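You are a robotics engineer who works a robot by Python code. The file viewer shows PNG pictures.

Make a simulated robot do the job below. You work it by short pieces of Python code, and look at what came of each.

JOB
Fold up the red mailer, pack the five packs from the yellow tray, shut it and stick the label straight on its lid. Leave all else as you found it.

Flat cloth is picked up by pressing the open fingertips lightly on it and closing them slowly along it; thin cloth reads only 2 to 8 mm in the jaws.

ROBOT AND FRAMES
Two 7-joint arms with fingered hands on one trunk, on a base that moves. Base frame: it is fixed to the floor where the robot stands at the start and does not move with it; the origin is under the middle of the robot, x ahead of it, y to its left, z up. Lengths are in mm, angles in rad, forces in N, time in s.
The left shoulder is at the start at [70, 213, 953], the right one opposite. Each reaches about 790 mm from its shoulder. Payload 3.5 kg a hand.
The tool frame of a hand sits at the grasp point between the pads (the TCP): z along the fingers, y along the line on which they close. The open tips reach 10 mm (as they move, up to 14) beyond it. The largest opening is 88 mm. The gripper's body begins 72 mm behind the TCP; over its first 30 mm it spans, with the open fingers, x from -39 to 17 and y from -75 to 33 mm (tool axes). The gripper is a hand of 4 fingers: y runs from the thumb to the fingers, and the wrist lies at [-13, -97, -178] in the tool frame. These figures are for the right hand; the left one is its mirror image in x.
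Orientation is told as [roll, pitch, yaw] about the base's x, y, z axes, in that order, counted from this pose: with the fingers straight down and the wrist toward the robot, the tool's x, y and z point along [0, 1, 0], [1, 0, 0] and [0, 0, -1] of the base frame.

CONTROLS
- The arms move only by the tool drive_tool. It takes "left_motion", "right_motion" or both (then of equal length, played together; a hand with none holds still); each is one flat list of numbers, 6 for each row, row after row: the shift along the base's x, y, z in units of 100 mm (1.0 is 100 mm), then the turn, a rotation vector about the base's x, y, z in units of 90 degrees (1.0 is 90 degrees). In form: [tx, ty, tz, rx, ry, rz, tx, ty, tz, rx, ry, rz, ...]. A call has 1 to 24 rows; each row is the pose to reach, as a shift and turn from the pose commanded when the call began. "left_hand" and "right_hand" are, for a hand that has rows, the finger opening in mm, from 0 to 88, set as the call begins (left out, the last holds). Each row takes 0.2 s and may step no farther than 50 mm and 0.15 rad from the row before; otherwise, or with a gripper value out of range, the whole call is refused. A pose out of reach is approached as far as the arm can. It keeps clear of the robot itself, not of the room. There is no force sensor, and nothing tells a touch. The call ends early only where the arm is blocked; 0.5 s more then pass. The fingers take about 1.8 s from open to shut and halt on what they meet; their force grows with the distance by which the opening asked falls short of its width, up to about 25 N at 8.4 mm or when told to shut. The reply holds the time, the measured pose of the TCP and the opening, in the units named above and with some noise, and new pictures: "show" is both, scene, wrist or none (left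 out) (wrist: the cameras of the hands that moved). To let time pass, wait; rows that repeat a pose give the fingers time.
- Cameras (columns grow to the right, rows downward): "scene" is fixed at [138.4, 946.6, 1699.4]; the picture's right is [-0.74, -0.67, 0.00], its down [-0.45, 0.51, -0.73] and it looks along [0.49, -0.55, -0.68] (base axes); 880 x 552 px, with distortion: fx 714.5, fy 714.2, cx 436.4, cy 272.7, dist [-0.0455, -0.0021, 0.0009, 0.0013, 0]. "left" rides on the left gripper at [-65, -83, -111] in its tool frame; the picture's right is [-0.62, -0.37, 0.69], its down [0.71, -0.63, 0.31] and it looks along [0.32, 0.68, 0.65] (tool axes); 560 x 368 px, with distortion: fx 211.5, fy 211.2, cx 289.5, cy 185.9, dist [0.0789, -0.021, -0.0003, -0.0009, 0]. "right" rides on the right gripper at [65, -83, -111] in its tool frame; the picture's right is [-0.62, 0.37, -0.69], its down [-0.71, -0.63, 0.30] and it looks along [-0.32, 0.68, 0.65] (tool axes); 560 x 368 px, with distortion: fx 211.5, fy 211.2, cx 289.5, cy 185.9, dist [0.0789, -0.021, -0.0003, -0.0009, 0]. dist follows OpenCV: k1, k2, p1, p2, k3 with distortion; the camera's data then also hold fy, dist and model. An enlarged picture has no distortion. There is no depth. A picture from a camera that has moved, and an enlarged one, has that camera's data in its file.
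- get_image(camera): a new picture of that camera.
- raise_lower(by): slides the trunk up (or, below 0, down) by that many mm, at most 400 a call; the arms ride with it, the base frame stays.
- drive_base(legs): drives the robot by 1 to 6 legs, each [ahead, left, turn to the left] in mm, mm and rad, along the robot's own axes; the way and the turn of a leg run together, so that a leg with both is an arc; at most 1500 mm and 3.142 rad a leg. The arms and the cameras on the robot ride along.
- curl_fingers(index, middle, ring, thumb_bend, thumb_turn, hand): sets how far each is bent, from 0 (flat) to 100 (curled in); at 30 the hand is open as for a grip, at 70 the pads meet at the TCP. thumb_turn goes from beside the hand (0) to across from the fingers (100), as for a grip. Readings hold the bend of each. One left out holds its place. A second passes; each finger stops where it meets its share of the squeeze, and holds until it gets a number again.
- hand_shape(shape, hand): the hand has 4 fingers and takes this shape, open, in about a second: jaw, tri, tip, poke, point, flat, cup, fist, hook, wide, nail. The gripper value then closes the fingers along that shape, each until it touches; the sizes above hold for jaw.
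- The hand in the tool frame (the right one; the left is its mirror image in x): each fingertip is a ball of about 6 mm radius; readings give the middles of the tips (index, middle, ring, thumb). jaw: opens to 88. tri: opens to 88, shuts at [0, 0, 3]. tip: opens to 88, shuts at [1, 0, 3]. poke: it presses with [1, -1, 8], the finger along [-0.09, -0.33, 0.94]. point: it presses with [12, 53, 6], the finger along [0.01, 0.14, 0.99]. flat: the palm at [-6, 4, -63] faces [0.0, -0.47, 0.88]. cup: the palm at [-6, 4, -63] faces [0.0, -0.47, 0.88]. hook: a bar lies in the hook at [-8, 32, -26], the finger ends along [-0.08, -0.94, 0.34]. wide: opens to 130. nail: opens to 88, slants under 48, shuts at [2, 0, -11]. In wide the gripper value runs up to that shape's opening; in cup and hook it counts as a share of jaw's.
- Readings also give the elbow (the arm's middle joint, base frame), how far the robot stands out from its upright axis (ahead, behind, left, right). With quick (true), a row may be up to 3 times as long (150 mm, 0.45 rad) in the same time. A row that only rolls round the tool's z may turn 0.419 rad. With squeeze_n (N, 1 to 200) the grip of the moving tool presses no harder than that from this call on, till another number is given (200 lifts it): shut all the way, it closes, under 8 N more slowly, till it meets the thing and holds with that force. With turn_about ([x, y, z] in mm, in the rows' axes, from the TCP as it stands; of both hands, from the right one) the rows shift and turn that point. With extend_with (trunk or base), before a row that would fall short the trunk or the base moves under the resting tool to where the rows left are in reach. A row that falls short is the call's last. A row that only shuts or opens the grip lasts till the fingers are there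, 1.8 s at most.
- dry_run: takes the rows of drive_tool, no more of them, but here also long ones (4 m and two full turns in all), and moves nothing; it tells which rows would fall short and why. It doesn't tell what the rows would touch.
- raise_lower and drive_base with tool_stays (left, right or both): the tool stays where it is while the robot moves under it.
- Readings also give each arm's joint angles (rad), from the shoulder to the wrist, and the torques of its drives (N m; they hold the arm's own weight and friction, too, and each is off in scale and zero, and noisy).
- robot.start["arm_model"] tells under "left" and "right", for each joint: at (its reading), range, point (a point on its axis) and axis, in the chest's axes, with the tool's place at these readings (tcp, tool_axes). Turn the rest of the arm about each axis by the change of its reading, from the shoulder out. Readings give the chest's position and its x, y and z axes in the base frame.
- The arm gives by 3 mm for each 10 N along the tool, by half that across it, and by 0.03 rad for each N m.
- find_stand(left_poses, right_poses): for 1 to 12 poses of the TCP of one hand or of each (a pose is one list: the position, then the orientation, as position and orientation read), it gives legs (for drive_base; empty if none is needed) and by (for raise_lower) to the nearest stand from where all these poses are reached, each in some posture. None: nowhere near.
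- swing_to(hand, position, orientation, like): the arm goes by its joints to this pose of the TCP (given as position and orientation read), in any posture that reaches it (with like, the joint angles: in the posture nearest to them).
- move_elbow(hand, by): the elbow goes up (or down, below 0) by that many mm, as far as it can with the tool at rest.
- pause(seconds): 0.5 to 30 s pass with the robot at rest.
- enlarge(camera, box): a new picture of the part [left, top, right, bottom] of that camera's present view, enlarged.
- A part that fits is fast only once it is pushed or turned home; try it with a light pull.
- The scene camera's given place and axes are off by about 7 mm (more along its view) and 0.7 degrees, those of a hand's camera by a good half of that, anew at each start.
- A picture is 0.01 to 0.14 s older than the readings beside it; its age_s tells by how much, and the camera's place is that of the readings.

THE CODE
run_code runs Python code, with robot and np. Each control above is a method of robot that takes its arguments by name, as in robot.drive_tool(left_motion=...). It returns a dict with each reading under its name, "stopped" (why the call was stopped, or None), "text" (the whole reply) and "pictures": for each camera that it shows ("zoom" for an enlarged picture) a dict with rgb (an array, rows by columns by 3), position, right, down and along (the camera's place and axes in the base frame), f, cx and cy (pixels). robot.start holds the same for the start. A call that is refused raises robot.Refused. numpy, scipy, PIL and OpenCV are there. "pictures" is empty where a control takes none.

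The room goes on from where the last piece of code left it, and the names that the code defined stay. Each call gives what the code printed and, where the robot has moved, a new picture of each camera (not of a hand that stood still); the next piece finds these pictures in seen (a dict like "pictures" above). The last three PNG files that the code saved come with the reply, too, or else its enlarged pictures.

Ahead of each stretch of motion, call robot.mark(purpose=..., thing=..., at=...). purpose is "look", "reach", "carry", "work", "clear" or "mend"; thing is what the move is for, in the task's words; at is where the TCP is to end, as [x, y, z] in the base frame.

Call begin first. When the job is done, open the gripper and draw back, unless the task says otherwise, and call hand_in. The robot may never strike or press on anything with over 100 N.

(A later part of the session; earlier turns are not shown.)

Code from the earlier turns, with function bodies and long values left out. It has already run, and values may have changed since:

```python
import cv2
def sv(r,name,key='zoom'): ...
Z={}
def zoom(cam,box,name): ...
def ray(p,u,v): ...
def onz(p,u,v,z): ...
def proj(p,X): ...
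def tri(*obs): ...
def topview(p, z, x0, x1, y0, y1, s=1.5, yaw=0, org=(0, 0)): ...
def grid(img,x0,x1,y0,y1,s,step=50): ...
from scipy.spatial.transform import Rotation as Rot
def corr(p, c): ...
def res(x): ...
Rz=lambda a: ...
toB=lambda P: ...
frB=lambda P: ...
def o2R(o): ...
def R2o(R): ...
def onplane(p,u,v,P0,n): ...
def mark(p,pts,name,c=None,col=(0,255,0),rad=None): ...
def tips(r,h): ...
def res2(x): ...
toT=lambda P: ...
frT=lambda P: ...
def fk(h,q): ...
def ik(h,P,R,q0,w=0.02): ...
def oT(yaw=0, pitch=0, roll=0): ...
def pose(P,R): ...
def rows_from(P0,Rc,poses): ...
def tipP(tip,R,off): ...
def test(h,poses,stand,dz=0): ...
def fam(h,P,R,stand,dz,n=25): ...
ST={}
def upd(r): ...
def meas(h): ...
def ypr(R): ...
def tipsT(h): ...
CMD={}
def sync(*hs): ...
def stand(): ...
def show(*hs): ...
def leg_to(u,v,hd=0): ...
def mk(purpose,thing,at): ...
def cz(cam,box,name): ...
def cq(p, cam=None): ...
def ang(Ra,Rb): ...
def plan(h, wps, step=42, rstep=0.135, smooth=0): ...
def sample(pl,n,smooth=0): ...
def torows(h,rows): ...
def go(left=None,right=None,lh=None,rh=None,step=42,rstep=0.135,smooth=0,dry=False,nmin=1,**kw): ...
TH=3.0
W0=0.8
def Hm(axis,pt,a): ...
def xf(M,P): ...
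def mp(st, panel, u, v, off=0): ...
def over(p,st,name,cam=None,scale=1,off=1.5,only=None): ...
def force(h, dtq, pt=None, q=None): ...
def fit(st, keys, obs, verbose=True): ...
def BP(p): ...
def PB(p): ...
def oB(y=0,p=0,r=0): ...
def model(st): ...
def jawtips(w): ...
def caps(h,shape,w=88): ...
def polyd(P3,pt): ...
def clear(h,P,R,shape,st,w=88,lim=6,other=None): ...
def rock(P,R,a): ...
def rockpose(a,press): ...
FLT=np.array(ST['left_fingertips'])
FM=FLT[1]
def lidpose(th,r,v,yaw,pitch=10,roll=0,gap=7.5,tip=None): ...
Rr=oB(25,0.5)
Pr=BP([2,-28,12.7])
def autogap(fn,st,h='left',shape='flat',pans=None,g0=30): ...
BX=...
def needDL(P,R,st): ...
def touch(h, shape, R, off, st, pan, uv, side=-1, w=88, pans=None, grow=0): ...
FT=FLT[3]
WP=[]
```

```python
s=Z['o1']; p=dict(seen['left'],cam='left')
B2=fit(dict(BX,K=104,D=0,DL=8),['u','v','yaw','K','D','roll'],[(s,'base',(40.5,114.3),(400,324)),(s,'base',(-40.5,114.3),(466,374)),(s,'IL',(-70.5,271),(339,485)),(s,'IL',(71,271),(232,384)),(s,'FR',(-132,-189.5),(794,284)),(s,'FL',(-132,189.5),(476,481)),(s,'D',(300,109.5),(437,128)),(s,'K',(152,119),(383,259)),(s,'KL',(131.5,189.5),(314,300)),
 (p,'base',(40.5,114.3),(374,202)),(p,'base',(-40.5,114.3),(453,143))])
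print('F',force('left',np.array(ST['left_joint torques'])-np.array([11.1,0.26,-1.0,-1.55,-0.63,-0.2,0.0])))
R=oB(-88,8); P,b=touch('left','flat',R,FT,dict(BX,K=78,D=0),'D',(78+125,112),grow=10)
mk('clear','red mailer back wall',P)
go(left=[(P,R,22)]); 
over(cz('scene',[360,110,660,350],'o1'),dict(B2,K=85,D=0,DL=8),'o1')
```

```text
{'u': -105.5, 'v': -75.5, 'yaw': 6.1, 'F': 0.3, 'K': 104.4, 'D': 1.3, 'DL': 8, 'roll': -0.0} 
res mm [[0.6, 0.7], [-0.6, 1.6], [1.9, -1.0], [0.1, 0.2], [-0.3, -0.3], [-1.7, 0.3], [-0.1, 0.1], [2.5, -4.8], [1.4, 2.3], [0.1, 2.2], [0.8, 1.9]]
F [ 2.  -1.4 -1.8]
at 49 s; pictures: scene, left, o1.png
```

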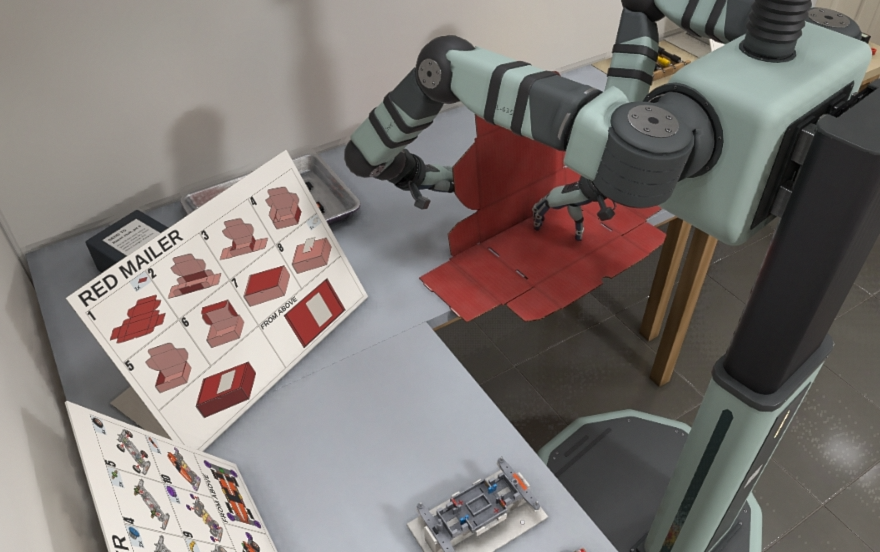

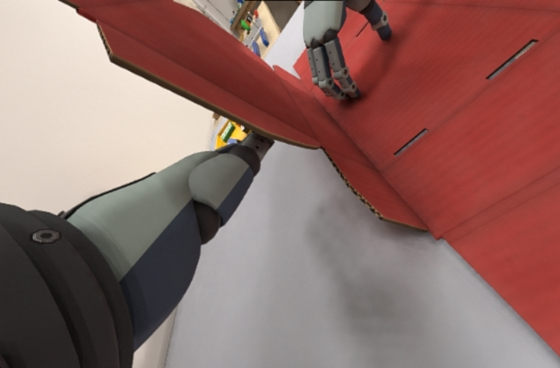

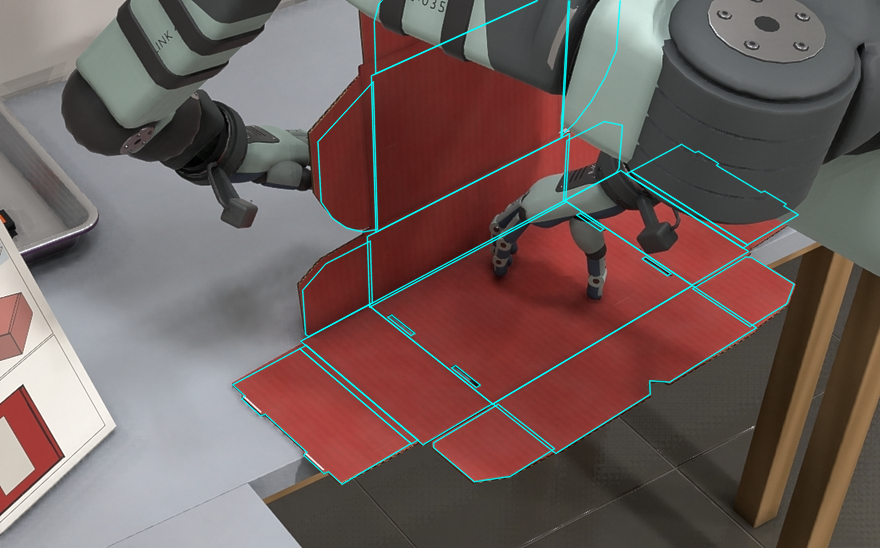

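```python
s=Z['o1']; p=dict(seen['left'],cam='left')
BX=fit(dict(B2,K=82,D=0,DL=8,roll=0),['u','v','yaw','K','D','DL'],[(s,'base',(40.5,114.3),(400,324)),(s,'base',(-40.5,114.3),(466,374)),(s,'IL',(-70.5,271),(339,485)),(s,'IL',(71,271),(232,384)),(s,'FR',(-132,-189.5),(794,284)),(s,'FL',(-132,189.5),(476,481)),(s,'D',(300,109.5),(360,64)),(s,'KL',(131.5,189.5),(300,284)),(s,'DL',(270.5,173),(310,130)),
 (p,'base',(40.5,114.3),(411,141)),(p,'base',(-40.5,114.3),(513,59)),(p,'DL',(270.5,173),(111,54)),(p,'KL',(131.5,189.5),(383,218))])
print(clear('left',*meas('left'),'flat',BX,lim=15)); show('left')
cz('left',[215,100,305,175],'z1')
```

```text
{'u': -106.0, 'v': -76.8, 'yaw': 5.7, 'F': 0.3, 'K': 78.6, 'D': 2.5, 'DL': 11.1, 'roll': 0} 
res mm [[1.7, -0.0], [0.1, 1.1], [1.8, -2.1], [0.8, -1.2], [1.5, 0.6], [-1.8, -0.3], [-1.8, 2.2], [-0.8, 1.2], [-0.7, 2.5], [-0.8, 1.0], [-1.2, -0.2], [-0.2, 0.0], [0.6, 0.0]]
{'thumb/D': 7, 'thumb/DL': -1, 'thenar/DL': 2}
left P [ 12.1 102.2  77.2] ypr [-78.9   7.8  -0.2] err [ 0.9 -0.   0.3] rot [0.1 0.2 0.1] w 0.0 elbow [-144.3  187.3  456.2]
   tips [[17.3, 23.5, 110.5], [38.0, 19.7, 105.1], [54.4, 30.0, 108.5], [-15.6, 55.8, 122.2]] tq [13.35, -0.71, -1.12, -2.34, -0.75, 0.16, -0.05]
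at 49 s; pictures: z1.png
```

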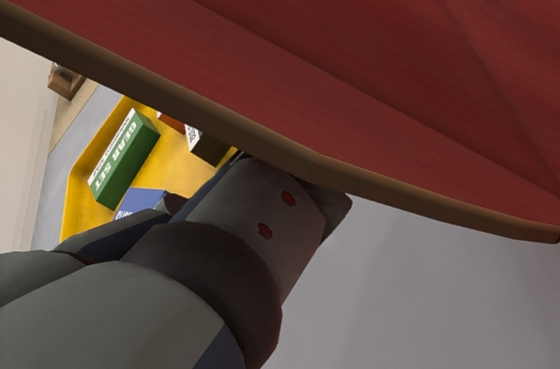

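```python
R=oB(-80,10); P,b=touch('left','flat',R,FT,dict(BX,K=58,D=0),'D',(78+120,118),grow=14)
print(clear('left',P,R,'flat',dict(BX,K=58,D=0)))
go(left=[(P,R,22)]); 
over(cz('scene',[360,110,660,350],'o1'),dict(BX,K=68,D=0,DL=8),'o1')
```

```text
{'thumb/D': 5, 'thumb/DL': 0, 'thenar/DL': -1}
at 50 s; pictures: scene, left, o1.png
```

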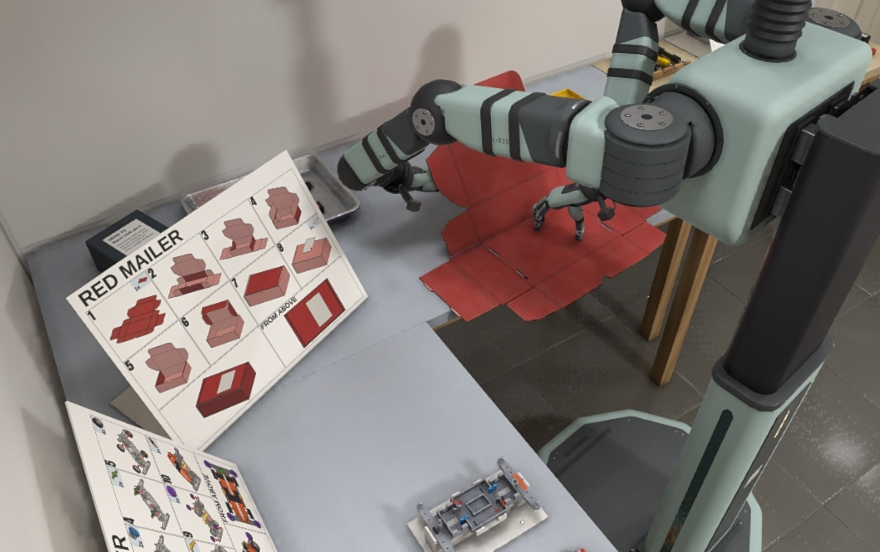

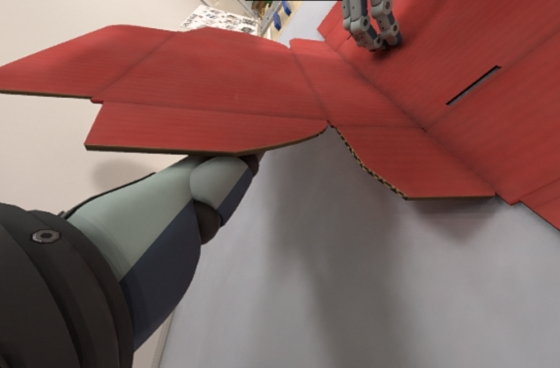

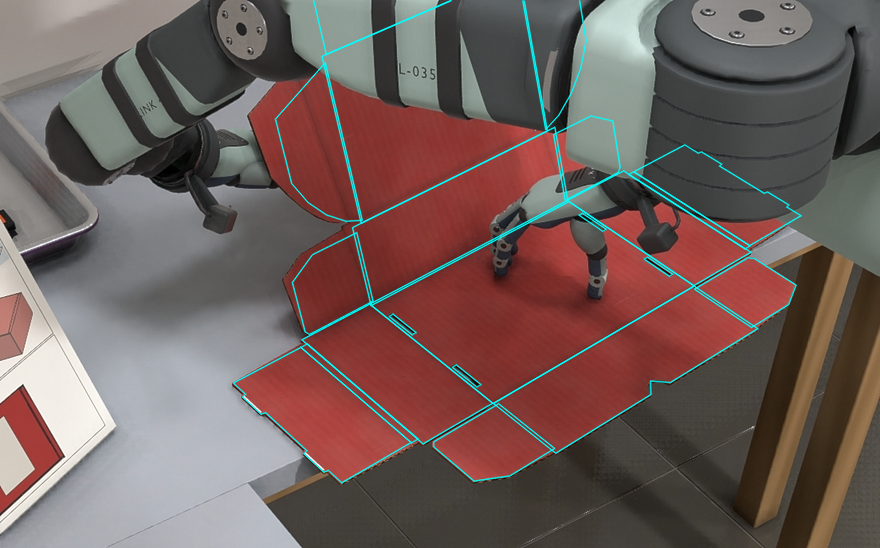

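```python
s=Z['o1']; p=dict(seen['left'],cam='left')
BX=fit(dict(BX,K=58,D=0,DL=8,roll=0),['K','D','DL','KL','T'],[(s,'KL',(131.5,189.5),(284,280)),(s,'DL',(270.5,173),(249,116)),(s,'K',(152,119),(343,224)),
 (p,'DL',(270.5,173),(85,146)),(p,'KL',(131.5,189.5),(407,196)),(p,'D',(300,109.5),(90,98)),(p,'K',(152,119),(333,125)),(p,'D',(300,-109.5),(180,31))])
print(clear('left',*meas('left'),'flat',BX,lim=15)); show('left')
cz('left',[175,120,305,205],'z1'); over(p,BX,'o3',None,1.6); cz('scene',[400,135,480,215],'z2')
```

```text
{'u': -106.0, 'v': -76.8, 'yaw': 5.7, 'F': 0.3, 'K': 56.3, 'D': -0.9, 'DL': 8.7, 'roll': 0, 'KL': -1.3, 'T': 0.0} 
res mm [[-0.2, 0.4], [-0.6, -0.3], [-0.9, 1.4], [-1.2, 0.2], [1.8, 1.3], [-0.6, 0.7], [-0.8, -0.7], [-3.7, 0.4]]
{'thumb/D': 4, 'index/DL': 11, 'thumb/DL': -6, 'thenar/DL': -7, 'palm/DL': 1}
left P [ 54.8 103.5  52.8] ypr [-74.1   9.8  -0.2] err [1.1 0.9 0.8] rot [0.1 0.3 0.2] w 0.0 elbow [-152.   201.1  398.8]
   tips [[66.2, 26.6, 88.8], [87.2, 24.4, 83.6], [102.7, 36.1, 86.8], [35.3, 55.5, 99.3]] tq [13.42, -0.19, 0.36, -3.41, -0.65, 0.45, -0.01]
at 50 s; pictures: z1.png, o3.png, z2.png
```

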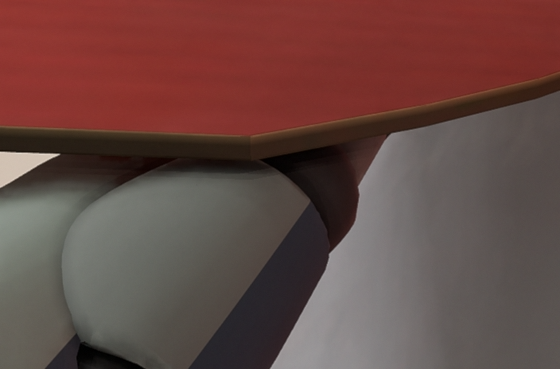

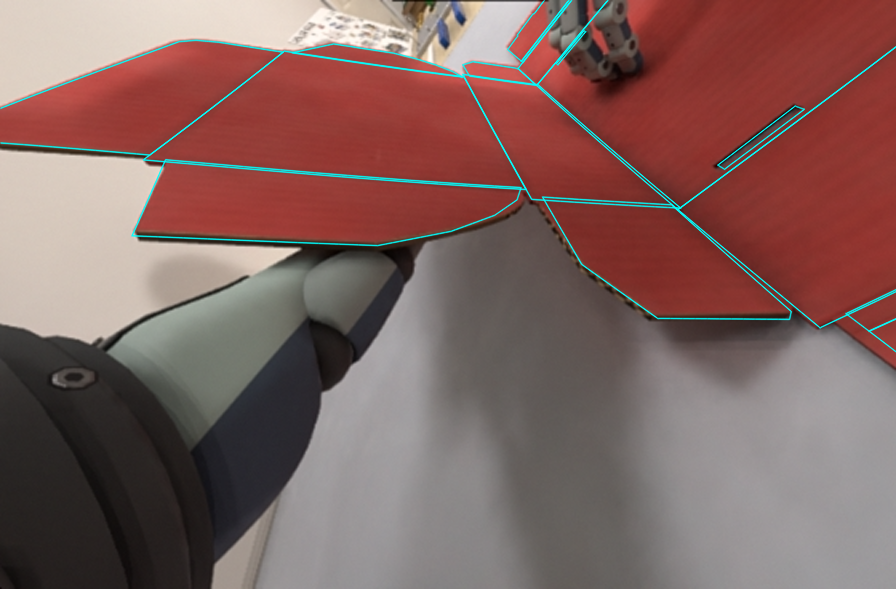

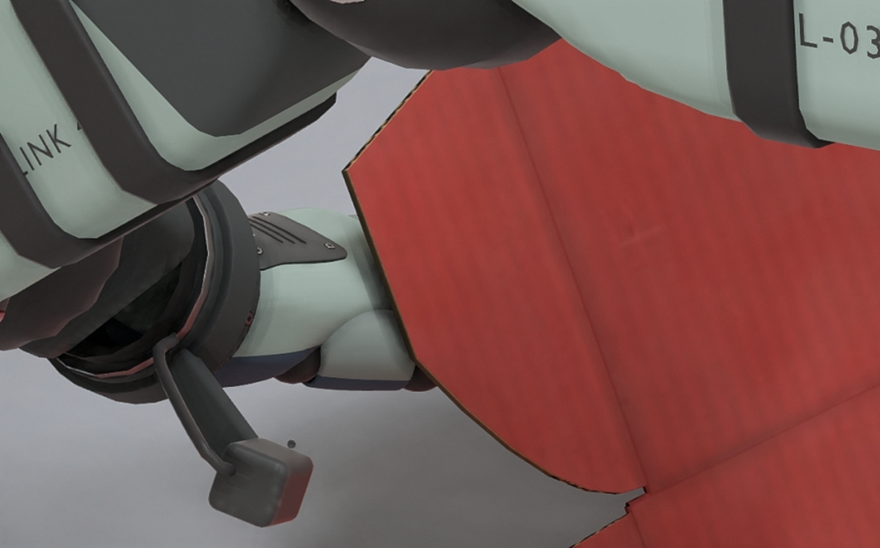

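```python
Rr2=oB(10,0.8); Pr2=BP([0,-238,12.7])
Rw=[(CMD['right'][0]+[-4,-6,24],CMD['right'][1]),(Pr2+[0,10,22],Rr2),(Pr2+[0,0,2],Rr2,12),(Pr2-[0,0,4],Rr2,4)]
WP=[]
for th,r_,v_,y,pi,ro in [(70,118,100,-82,12,0),(85,112,92,-86,8,0),(98,102,90,-88,4,0),(110,90,90,-88,0,0),(121,78,90,-88,-3,0),(132,66,90,-88,-5,0)]:
    st=dict(BX,K=th,D=0,DL=8); R=oB(y,pi,ro)
    P,b=touch('left','flat',R,FT,st,'K',(78+r_,v_),pans=('K','D'))
    WP.append((P,R,16)); print(th,b,clear('left',P,R,'flat',st,other=(Pr2,Rr2,'right','jaw',70)),{k:v for k,v in clear('right',Pr2,Rr2,'jaw',st,w=70,lim=15).items() if 'IR' not in k and 'table' not in k})
go(left=WP,dry=True); go(right=Rw,dry=True)
```

```text
70 (np.float64(9.250048504811115), 'thumb') {'thumb/D': 0, 'thumb/DL': -1, 'thenar/DL': -2} {}
85 (np.float64(8.232660754230618), 'thumb') {'thumb/D': 0, 'thumb/DL': 0, 'thenar/DL': 1} {}
98 (np.float64(7.5000000000000115), 'thumb') {'thumb/D': 0, 'thumb/DL': 1, 'thenar/DL': 4} {}
110 (np.float64(7.500000000000008), 'thumb') {'thumb/D': 0, 'thumb/DL': 3} {}
121 (np.float64(7.500000000000004), 'thumb') {'thumb/K': 1, 'thumb/D': 0, 'thumb/DL': 5} {}
132 (np.float64(7.499999999999994), 'thumb') {'index/K': 5, 'thumb/K': 0, 'thumb/D': 4} {}
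9 rows: every row is in reach
9 rows: every row is in reach
at 50 s; pictures: scene
```

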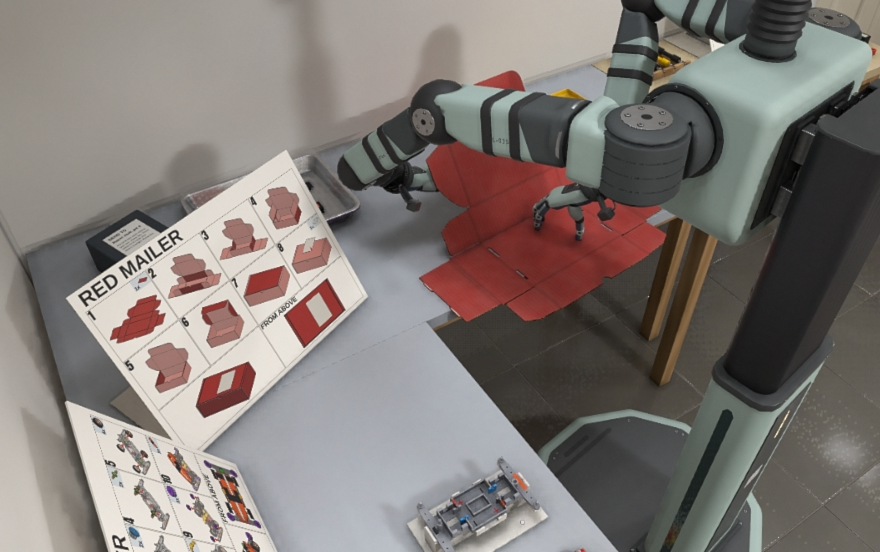

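```python
mk('reach','red mailer',Pr2)
go(right=Rw); show('right')
mk('work','red mailer back wall',WP[-1][0])
go(left=WP,rstep=0.1); show('left')
over(cz('scene',[360,110,660,350],'o1'),dict(BX,K=132,D=0,DL=8),'o1')
```

```text
right P [ -81.6 -312.5   13.6] ypr [15.7  0.7 -0.1] err [0.7 1.1 4.9] rot [-0.1  0.  -0. ] w 69.1 elbow [ -67.1 -387.   442.9]
   tips [[-43.5, -296.3, 11.0], [-39.3, -309.7, 11.4], [-35.4, -322.9, 14.4], [-120.5, -323.9, 9.8]] tq [8.75, -1.46, -0.89, 1.27, 0.0, -0.24, 0.09]
left P [-47.   71.8  21.4] ypr [-82.   -4.6  -0.3] err [0.8 0.8 0.7] rot [-0.4  0.2  0.4] w 0.0 elbow [-133.2  109.5  462.4]
   tips [[-45.3, -12.4, 37.0], [-25.0, -16.0, 30.0], [-7.9, -7.5, 34.8], [-73.0, 16.1, 57.8]] tq [11.48, 0.3, -1.61, -1.42, -0.58, -0.17, -0.04]
at 55 s; pictures: scene, right, left, o1.png
```

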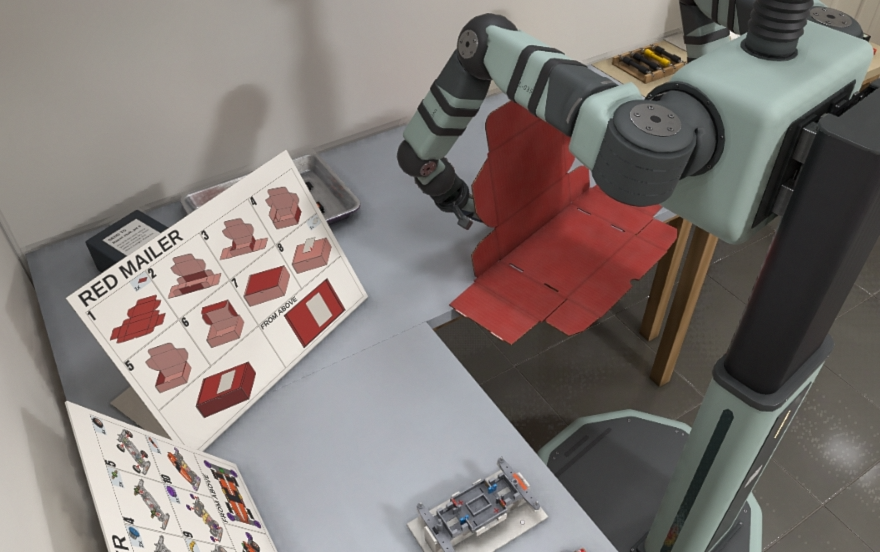

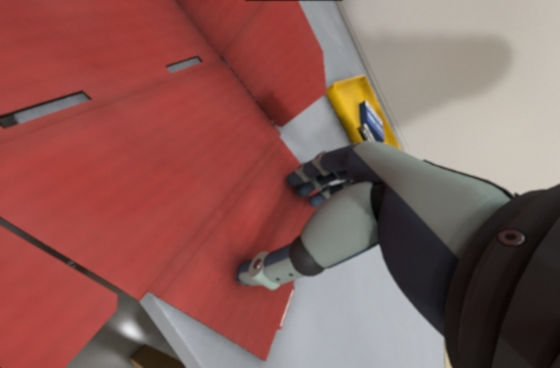

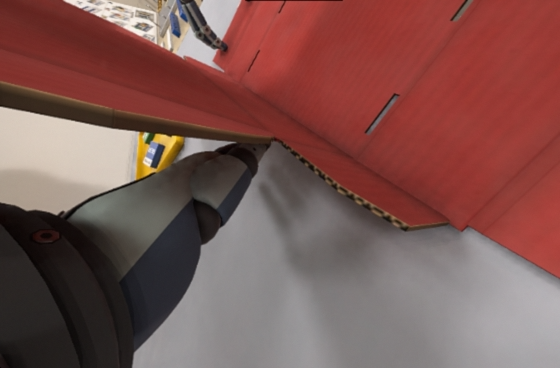

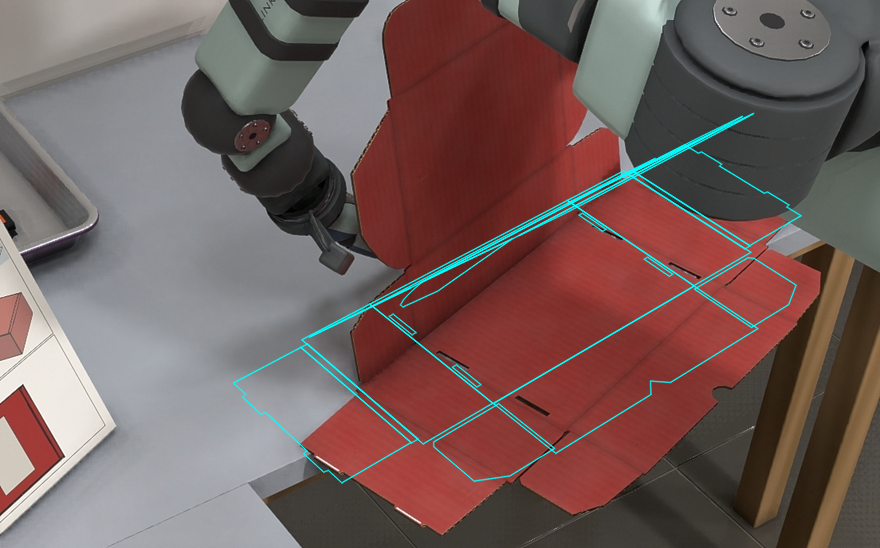

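```python
s=Z['o1']; p=dict(seen['left'],cam='left')
BX=fit(dict(BX,K=82,D=0,DL=8,yaw=18,u=-150),['u','v','yaw','K','D','DL','tilt'],[(s,'base',(40.5,114.3),(452,360)),(s,'base',(-40.5,114.3),(533,406)),(s,'base',(-40.5,-114.3),(685,271)),(s,'base',(40.5,-114.3),(607,232)),(s,'IL',(-70.5,271),(443,533)),(s,'IL',(71,271),(301,443)),(s,'FL',(-132,189.5),(576,514)),(s,'D',(300,109.5),(388,99)),(s,'KL',(131.5,189.5),(352,333)),(s,'DL',(270.5,173),(354,173)),
 (p,'base',(40.5,114.3),(383,113)),(p,'KL',(131.5,189.5),(407,227))])
over(s,BX,'o1'); show(); print(PB(tipsT('right')),PB(tipsT('left')))
def com(st):
    tot=0;c=0
    for n,(M,pts) in model(st).items():
        if n.startswith('slot'): continue
        mm=cv2.moments(pts[:,:2].astype(np.float32)); A=abs(mm['m00']); tot+=A; c=c+A*xf(M,[mm['m10']/mm['m00'],mm['m01']/mm['m00'],2])
    return c/tot,tot
print(com(BX),com(dict(BX,K=56)))
cz('right',[200,20,400,330],'z1')
```

```text
{'u': -144.1, 'v': -90.9, 'yaw': 16.0, 'F': 0.3, 'K': 78.0, 'D': -1.6, 'DL': 11.6, 'roll': 0, 'KL': -1.3, 'T': 0.0, 'tilt': 0.1} 
res mm [[1.5, -0.3], [0.3, -0.8], [0.5, -1.3], [1.3, -0.4], [-0.1, 0.3], [0.4, -0.1], [-1.6, -0.5], [-0.7, 1.8], [0.0, 0.3], [-0.1, 1.1], [-0.8, 0.5], [1.0, 1.0]]
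left P [-47.   71.8  21.4] ypr [-82.   -4.6  -0.3] err [0.8 0.8 0.7] rot [-0.4  0.2  0.4] w 0.0 elbow [-133.2  109.5  462.4]
   tips [[-45.3, -12.4, 37.0], [-25.0, -16.0, 30.0], [-7.9, -7.5, 34.8], [-73.0, 16.1, 57.8]] tq [11.48, 0.3, -1.61, -1.42, -0.58, -0.17, -0.04]
right P [ -81.8 -312.2   13.5] ypr [15.8  0.9 -0.1] err [0.5 1.5 4.8] rot [-0.1 -0.1  0.1] w 70.3 elbow [ -70.5 -389.7  444.8]
   tips [[-43.7, -295.9, 11.0], [-39.5, -309.2, 11.5], [-35.6, -322.5, 14.4], [-122.6, -324.3, 11.5]] tq [9.45, -1.53, -1.29, 0.82, 0.22, -0.06, 0.21]
[[  40.  -224.7   11. ]
 [  40.4 -238.7   11.5]
 [  40.5 -252.5   14.4]
 [ -43.6 -230.3   11.5]] [[116.6  48.2  37. ]
 [135.1  39.2  30. ]
 [153.9  42.7  34.8]
 [ 97.9  83.3  57.8]]
(array([-113.2,  -82. ,   58.2]), 194997.5006942749) (array([-93.9, -76.5,  49.4]), 194997.5006942749)
at 55 s; pictures: o1.png, z1.png
```

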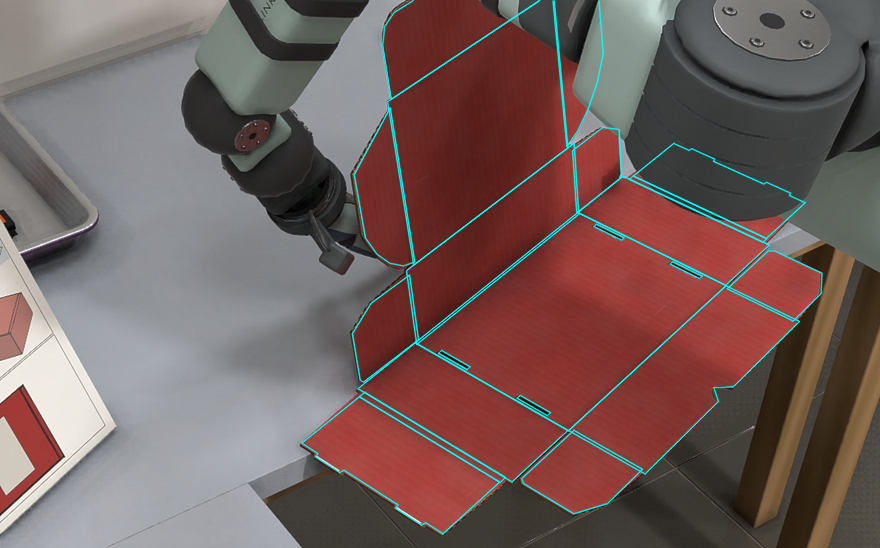

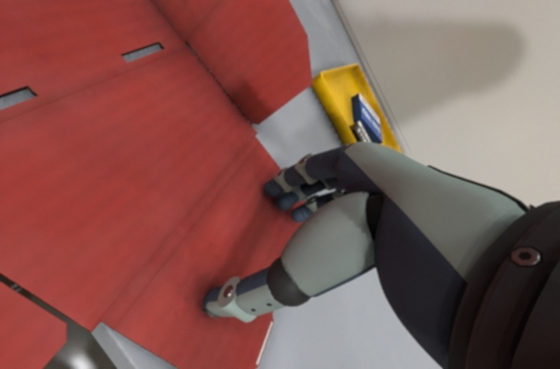

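```python
Pr2,Rr2=CMD['right']
Lw=[]
for th,r_,v_,y,pi in [(50,70,92,-88,0),(50,130,95,-90,10),(50,200,95,-92,16)]:
    st=dict(BX,K=th,D=0,DL=9); R=oB(y,pi)
    P,b=touch('left','flat',R,FT,st,'K',(78+r_,v_),pans=('K','D','KL'))
    Lw.append((P,R,35)); print(th,b,clear('left',P,R,'flat',dict(st,K=56)),PB(P+R@FM))
WP=[]
for th,r_,v_,y,pi in [(66,200,92,-92,12),(82,200,90,-92,8),(98,200,90,-92,4),(114,192,88,-92,0),(130,175,86,-92,0),(140,160,85,-92,0),(147,150,85,-92,0)]:
    st=dict(BX,K=th,D=0,DL=9); R=oB(y,pi)
    P,b=touch('left','flat',R,FT,st,'D',(78+r_,v_),pans=('K','D','T'))
    WP.append((P,R,26)); print(th,b,clear('left',P,R,'flat',st,other=(Pr2,Rr2,'right','jaw',70)),{k:v for k,v in clear('right',*meas('right'),'jaw',st,w=70,lim=15).items() if 'IR' not in k and 'table' not in k})
go(left=Lw+WP,dry=True)
```

```text
50 (np.float64(13.362615975847191), 'thumb') {'thenar/DL': 4, 'palm/DL': 4, 'cuff/DL': -11} [178.9  51.4  23.5]
50 (np.float64(9.965756956165677), 'thumb') {} [213.3  49.3  79.4]
50 (np.float64(8.538899850710308), 'thumb') {} [255.5  46.4 138.9]
66 (np.float64(8.000936867118508), 'thumb') {'thumb/D': 0, 'thumb/DL': 0, 'thenar/DL': 2} {}
82 (np.float64(7.5000000000000115), 'thumb') {'thumb/D': 0, 'thumb/DL': 1, 'thenar/DL': 4} {}
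98 (np.float64(7.499999999999983), 'thumb') {'thumb/D': 0, 'thumb/DL': 3} {}
114 (np.float64(7.499999999999983), 'thumb') {'thumb/D': 0, 'thumb/DL': 5} {}
130 (np.float64(7.500000000000004), 'thumb') {'thumb/D': 0} {}
140 (np.float64(7.499999999999976), 'thumb') {'index/D': 1, 'thumb/D': 0} {'cam/DR': -5}
147 (np.float64(10.17659792139111), 'index') {'index/D': 0, 'middle/D': 6, 'thumb/D': 3} {'cam/DR': -3}
18 rows: every row is in reach
at 55 s; pictures: scene
```

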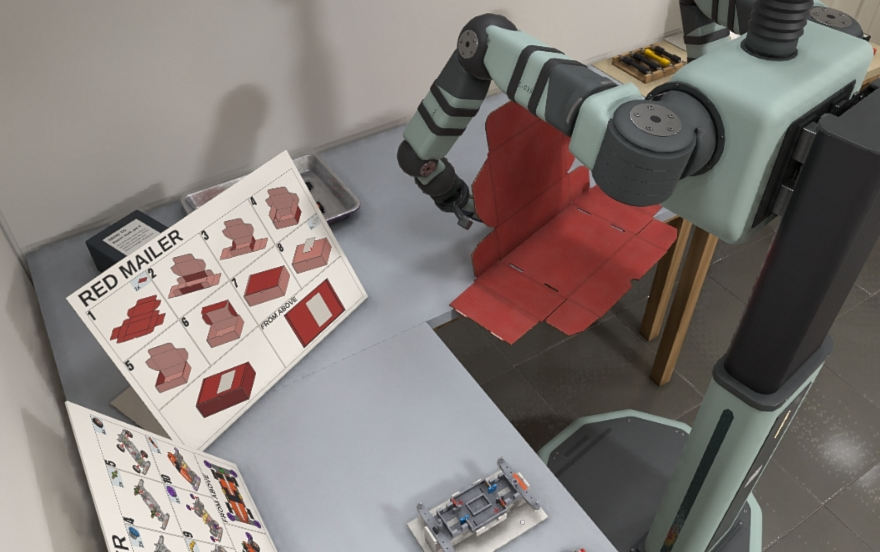

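```python
piv=np.array([-4,0,3.]); c=Pr2+Rr2@piv
Rr3=Rot.from_rotvec(np.radians(12)*Rr2[:,1]).as_matrix()@Rr2; Pr3=c-Rr3@piv-[0,0,3]
print(ypr(Rr3),{k:v for k,v in clear('right',Pr3+[0,0,7],Rr3,'jaw',dict(BX,K=147),w=70,lim=20).items() if 'table' not in k})
R=oB(-94,12); P,b=touch('left','flat',R,FT,dict(BX,K=50,D=0),'K',(78+92,95),pans=('K','D','KL')); Lw[0]=(P,R,35)
print(clear('left',P,R,'flat',dict(BX,K=56,D=0)))
if go(left=Lw,right=[(Pr3,Rr3)],dry=True):
    mk('mend','red mailer back wall',Lw[-1][0])
    go(left=Lw,right=[(Pr3,Rr3)]); show()
    over(cz('scene',[360,110,660,350],'o1'),dict(BX,K=56,D=0,DL=9),'o1')
```

```text
[15.7  0.8 12. ] {'cam/DR': 14, 'index/IR': 2, 'middle/IR': -1, 'ring/IR': -1, 'thumb/IR': 1}
{}
6 rows: every row is in reach
left P [ 58.3 101.  100. ] ypr [-75.8  16.1  -0.2] err [-1.7  0.4  0.9] rot [-0.2  0.2  0.2] w 0.0 elbow [-156.9  214.2  412.5]
   tips [[66.3, 28.1, 144.2], [87.3, 24.7, 139.9], [103.1, 36.3, 142.3], [34.0, 57.6, 151.5]] tq [13.95, -0.13, 0.2, -3.26, -0.66, 0.61, -0.02]
right P [ -80.5 -314.1   14.1] ypr [15.3  1.8 11.8] err [1.6 0.3 7.6] rot [ 0.1 -1.  -0.4] w 68.4 elbow [ -80.3 -424.3  427.5]
   tips [[-42.4, -297.6, 13.4], [-37.2, -312.4, 10.9], [-34.4, -324.3, 11.0], [-121.1, -323.2, 10.4]] tq [5.44, -1.1, -1.75, 0.05, 1.51, -0.09, -0.02]
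at 57 s; pictures: scene, right, left, o1.png
```

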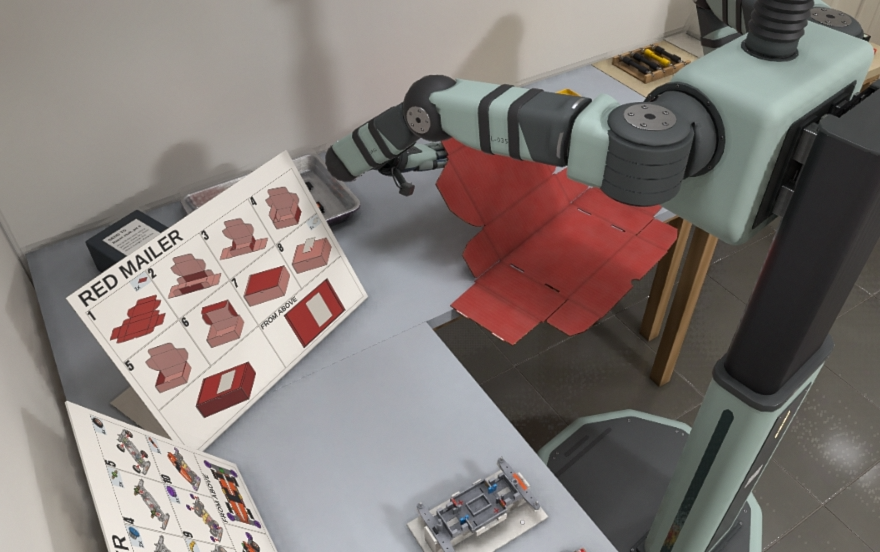

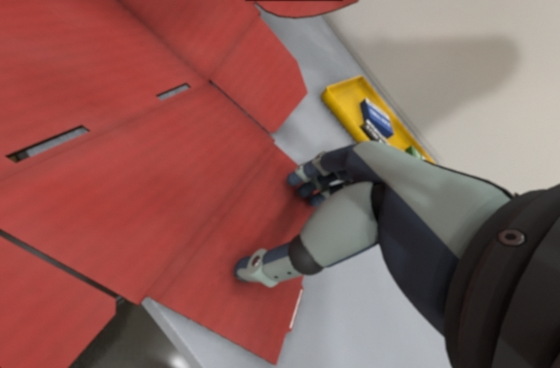

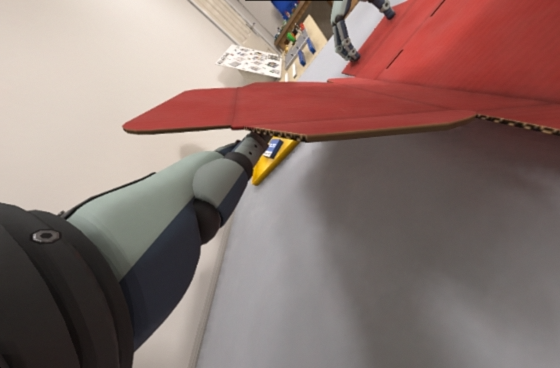

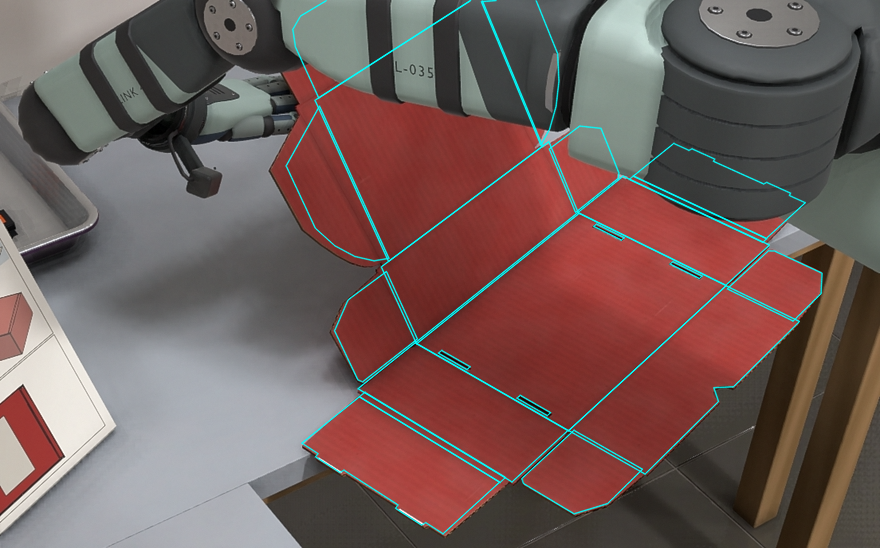

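```python
s=Z['o1']; p=dict(seen['left'],cam='left')
B2=fit(dict(BX,K=50,D=0,DL=8),['K','D','DL','T'],[(s,'KL',(131.5,189.5),(331,333)),(s,'DL',(270.5,173),(270,171)),(s,'DL',(215,173),(301,232)),(s,'K',(152,119),(377,269)),(p,'DL',(270.5,173),(306,137)),(p,'D',(300,109.5),(231,125)),(p,'T',(358,100),(124,126))])
print(clear('left',*meas('left'),'flat',B2,lim=15))
mk('work','red mailer back wall',WP[-1][0])
go(left=WP,rstep=0.1); show()
over(cz('scene',[360,130,700,380],'o1'),dict(BX,K=147,D=0,DL=9),'o1')
```

```text
{'u': -144.1, 'v': -90.9, 'yaw': 16.0, 'F': 0.3, 'K': 50.8, 'D': -0.9, 'DL': 7.3, 'roll': 0, 'KL': -1.3, 'T': -1.1, 'tilt': 0.1} 
res mm [[-0.5, -1.8], [-0.8, -1.6], [1.2, -2.0], [-1.2, -1.5], [-1.8, 1.2], [-1.5, -0.7], [0.6, -0.3]]
{'index/D': 13, 'thumb/D': -1, 'index/T': 13, 'thumb/T': 13, 'index/DL': 15, 'thumb/DL': -1, 'thenar/DL': 0}
left P [-186.9   32.8   55.4] ypr [-75.6   0.5  -0.2] err [-1.1 -0.2  2.8] rot [-0.5  0.   0.4] w 0.0 elbow [-135.   115.4  491.2]
   tips [[-176.2, -49.5, 80.3], [-155.6, -50.9, 72.1], [-139.7, -40.1, 76.4], [-207.7, -21.8, 96.0]] tq [8.61, 0.3, -1.63, -0.03, -0.07, 0.24, -0.15]
right P [ -80.2 -313.7   13.6] ypr [15.   2.1 11.7] err [1.9 0.7 7.1] rot [ 0.1 -1.3 -0.7] w 70.4 elbow [ -77.2 -426.5  428.4]
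   tips [[-42.0, -297.4, 13.2], [-39.1, -310.6, 9.8], [-34.1, -324.2, 10.8], [-119.9, -324.4, 9.1]] tq [5.65, -1.94, -2.5, 0.16, 2.16, -0.27, -0.01]
at 60 s; pictures: scene, right, left, o1.png
```

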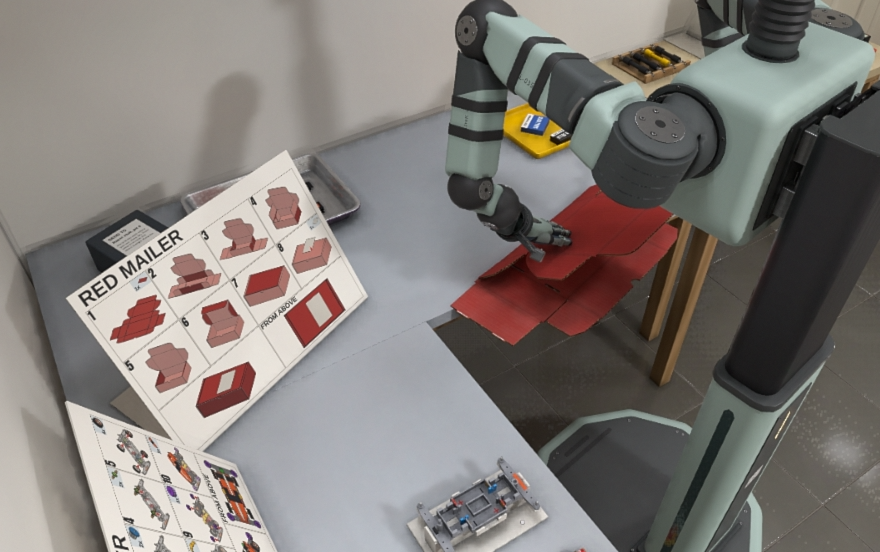

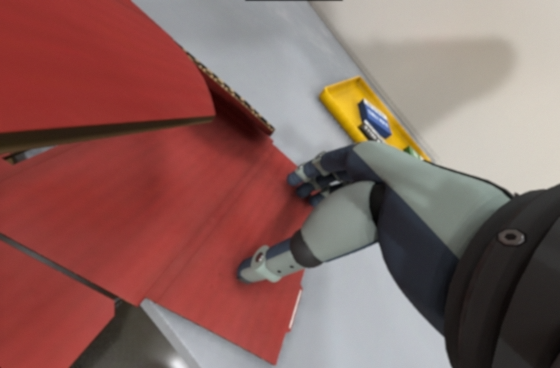

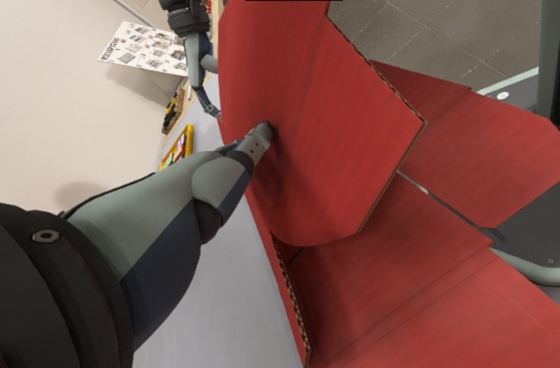

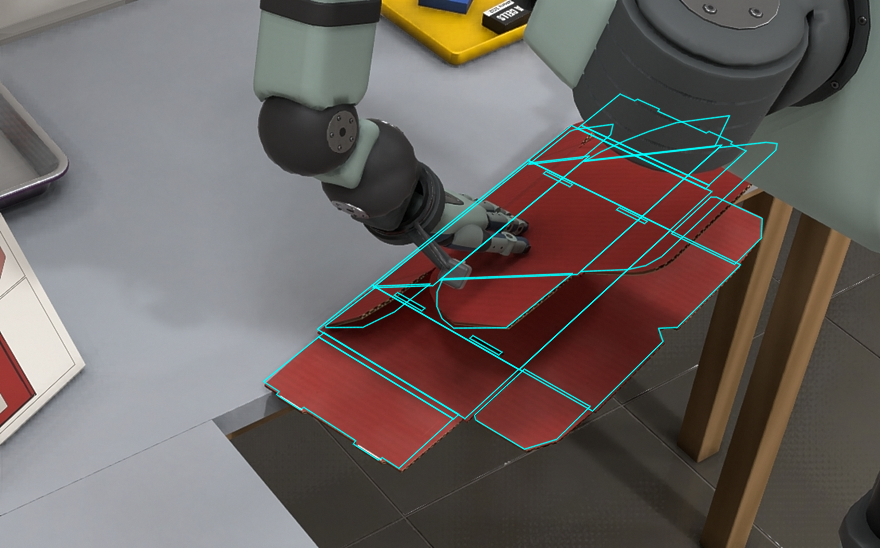

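```python
s=Z['o1']; p=dict(seen['left'],cam='left'); pr=dict(seen['right'],cam='right')
B2=fit(dict(BX,K=140,D=10,DL=8),['K','D','DL'],[(p,'DL',(270.5,173,-1.5),(423,122)),(p,'DL',(215,173,-1.5),(357,233)),(p,'D',(300,109.5,-1.5),(326,15)),(s,'DL',(270.5,173,-1.5),(508,327)),(s,'K',(152,119,-1.5),(436,268)),(pr,'KR',(131.5,-189.5,-1.5),(234,88))])
print(force('left',np.array(ST['left_joint torques'])-np.array([9.5,0.3,-1.2,-0.3,-0.6,0.3,-0.04])))
def lidw(th,r_,v_,y,pi,step=32):
    R=oB(y,pi); P,b=touch('left','flat',R,FT,dict(BX,K=th,D=0),'D',(78+r_,v_),pans=('K','D','T')); return (P,R,step)
mk('clear','red mailer back wall',lidw(80,170,95,-92,8)[0])
go(left=[lidw(130,160,86,-92,0),lidw(112,168,88,-92,0),lidw(95,170,92,-92,4),lidw(80,170,95,-92,8)]); show('left')
over(cz('scene',[360,110,660,350],'o1'),dict(BX,K=80,D=0,DL=9),'o1')
```

```text
{'u': -144.1, 'v': -90.9, 'yaw': 16.0, 'F': 0.3, 'K': 137.4, 'D': 15.7, 'DL': 14.7, 'roll': 0, 'KL': -1.3, 'T': 0.0, 'tilt': 0.1} 
res mm [[0.5, 3.8], [-0.4, 2.6], [-0.4, -5.9], [-2.6, 2.8], [-9.6, 1.2], [29.9, 32.8]]
[ 0.8 -0.6  2.4]
left P [-36.6  81.2 121.5] ypr [-75.7   7.8   0.1] err [-0.5  1.1 -1.1] rot [ 0.2 -0.   0.3] w 0.0 elbow [-150.   161.6  525.8]
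   tips [[-26.7, 3.8, 152.0], [-6.3, 0.2, 149.3], [9.5, 11.4, 152.8], [-60.4, 31.6, 166.4]] tq [12.13, -0.1, -1.34, -1.97, -0.73, 0.19, -0.02]
at 63 s; pictures: scene, left, o1.png
```

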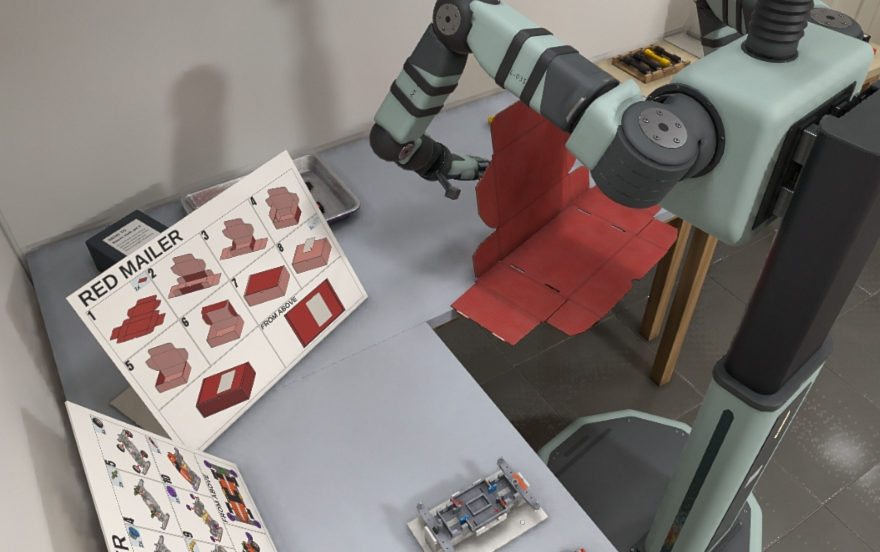

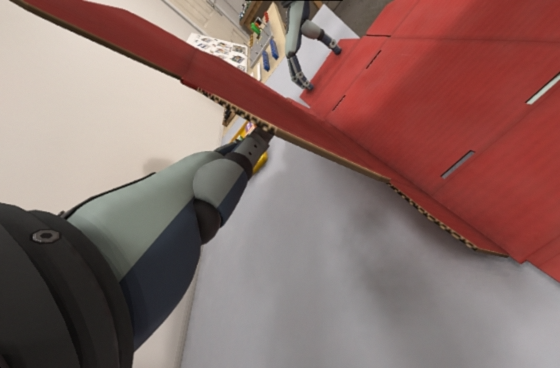

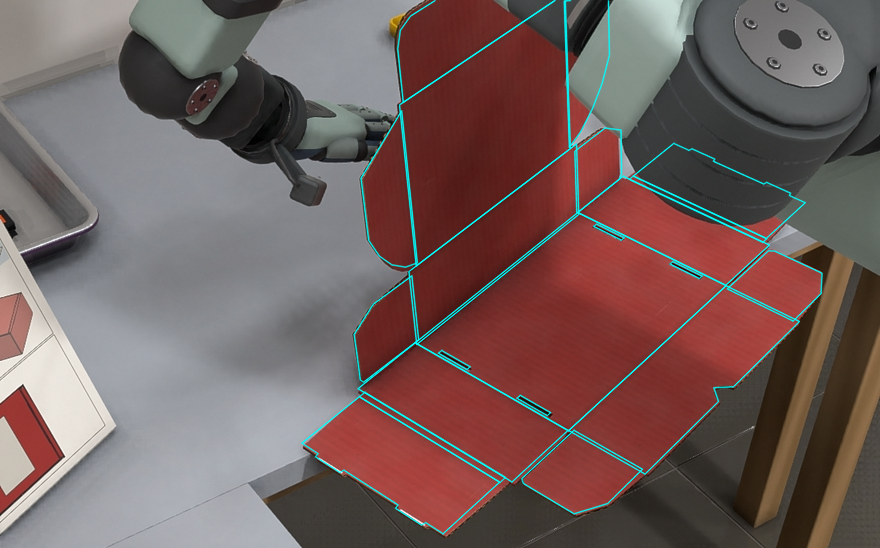

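```python
go(left=[lidw(68,160,98,-92,11),lidw(58,150,100,-92,14)]); show('left')
over(cz('scene',[360,110,660,350],'o1'),dict(BX,K=58,D=0,DL=9),'o1')
```

```text
left P [10.7 95.2 75.3] ypr [-75.8  14.2  -0.1] err [-0.6  1.6 -0.2] rot [-0.2  0.   0.1] w 0.0 elbow [-150.4  204.9  441.9]
   tips [[19.5, 21.5, 114.2], [40.0, 17.6, 112.5], [55.7, 29.1, 115.2], [-13.3, 50.7, 125.8]] tq [12.6, 0.26, -0.05, -2.96, -0.68, 0.16, 0.07]
at 64 s; pictures: scene, right, left, o1.png
```

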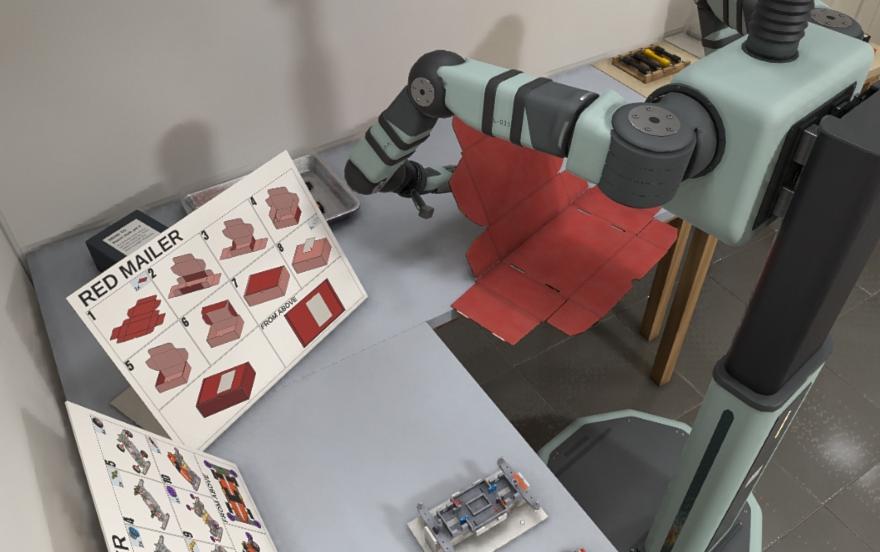

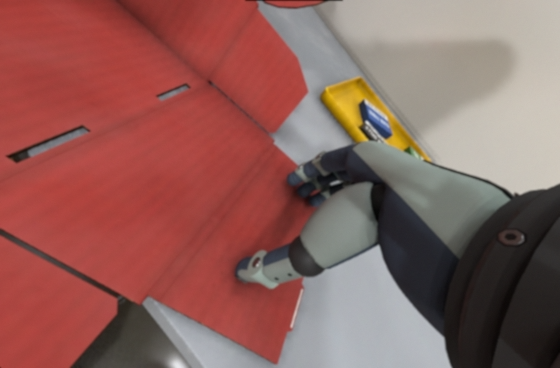

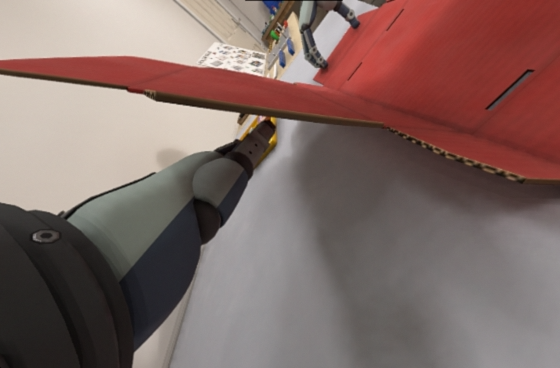

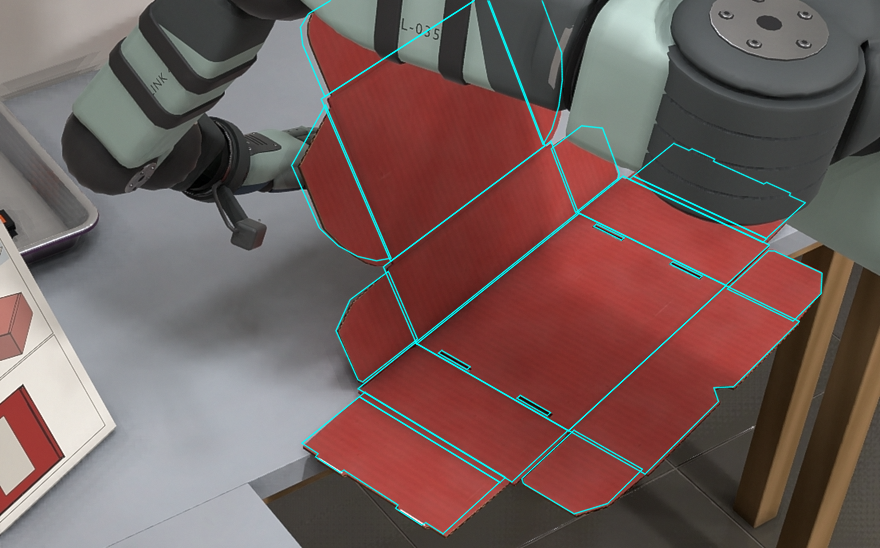

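```python
s=Z['o1']; p=dict(seen['left'],cam='left')
BX=fit(dict(BX,K=58,D=2,DL=8),['K','D','DL','T'],[(s,'KL',(131.5,189.5),(337,331)),(s,'DL',(270.5,173),(300,166)),(s,'DL',(215,173),(320,229)),(s,'D',(300,109.5),(329,99)),(p,'KL',(131.5,189.5),(524,178)),(p,'DL',(270.5,173),(155,94)),(p,'D',(300,109.5),(129,88)),(p,'K',(152,119),(392,126))])
print(clear('left',*meas('left'),'flat',BX,lim=15))
cz('left',[235,95,305,160],'z1'); over(p,BX,'o3',None,1.6)
```

```text
{'u': -144.1, 'v': -90.9, 'yaw': 16.0, 'F': 0.3, 'K': 61.5, 'D': -1.7, 'DL': 8.3, 'roll': 0, 'KL': -1.3, 'T': 0.0, 'tilt': 0.1} 
res mm [[1.0, -0.6], [-2.1, -1.0], [2.9, -0.8], [-0.7, -1.4], [-0.1, -0.2], [-1.0, 0.9], [-1.8, -0.8], [-7.1, -1.9]]
{'thumb/D': 7, 'thumb/DL': 7, 'thenar/DL': 9}
at 64 s; pictures: z1.png, o3.png
```

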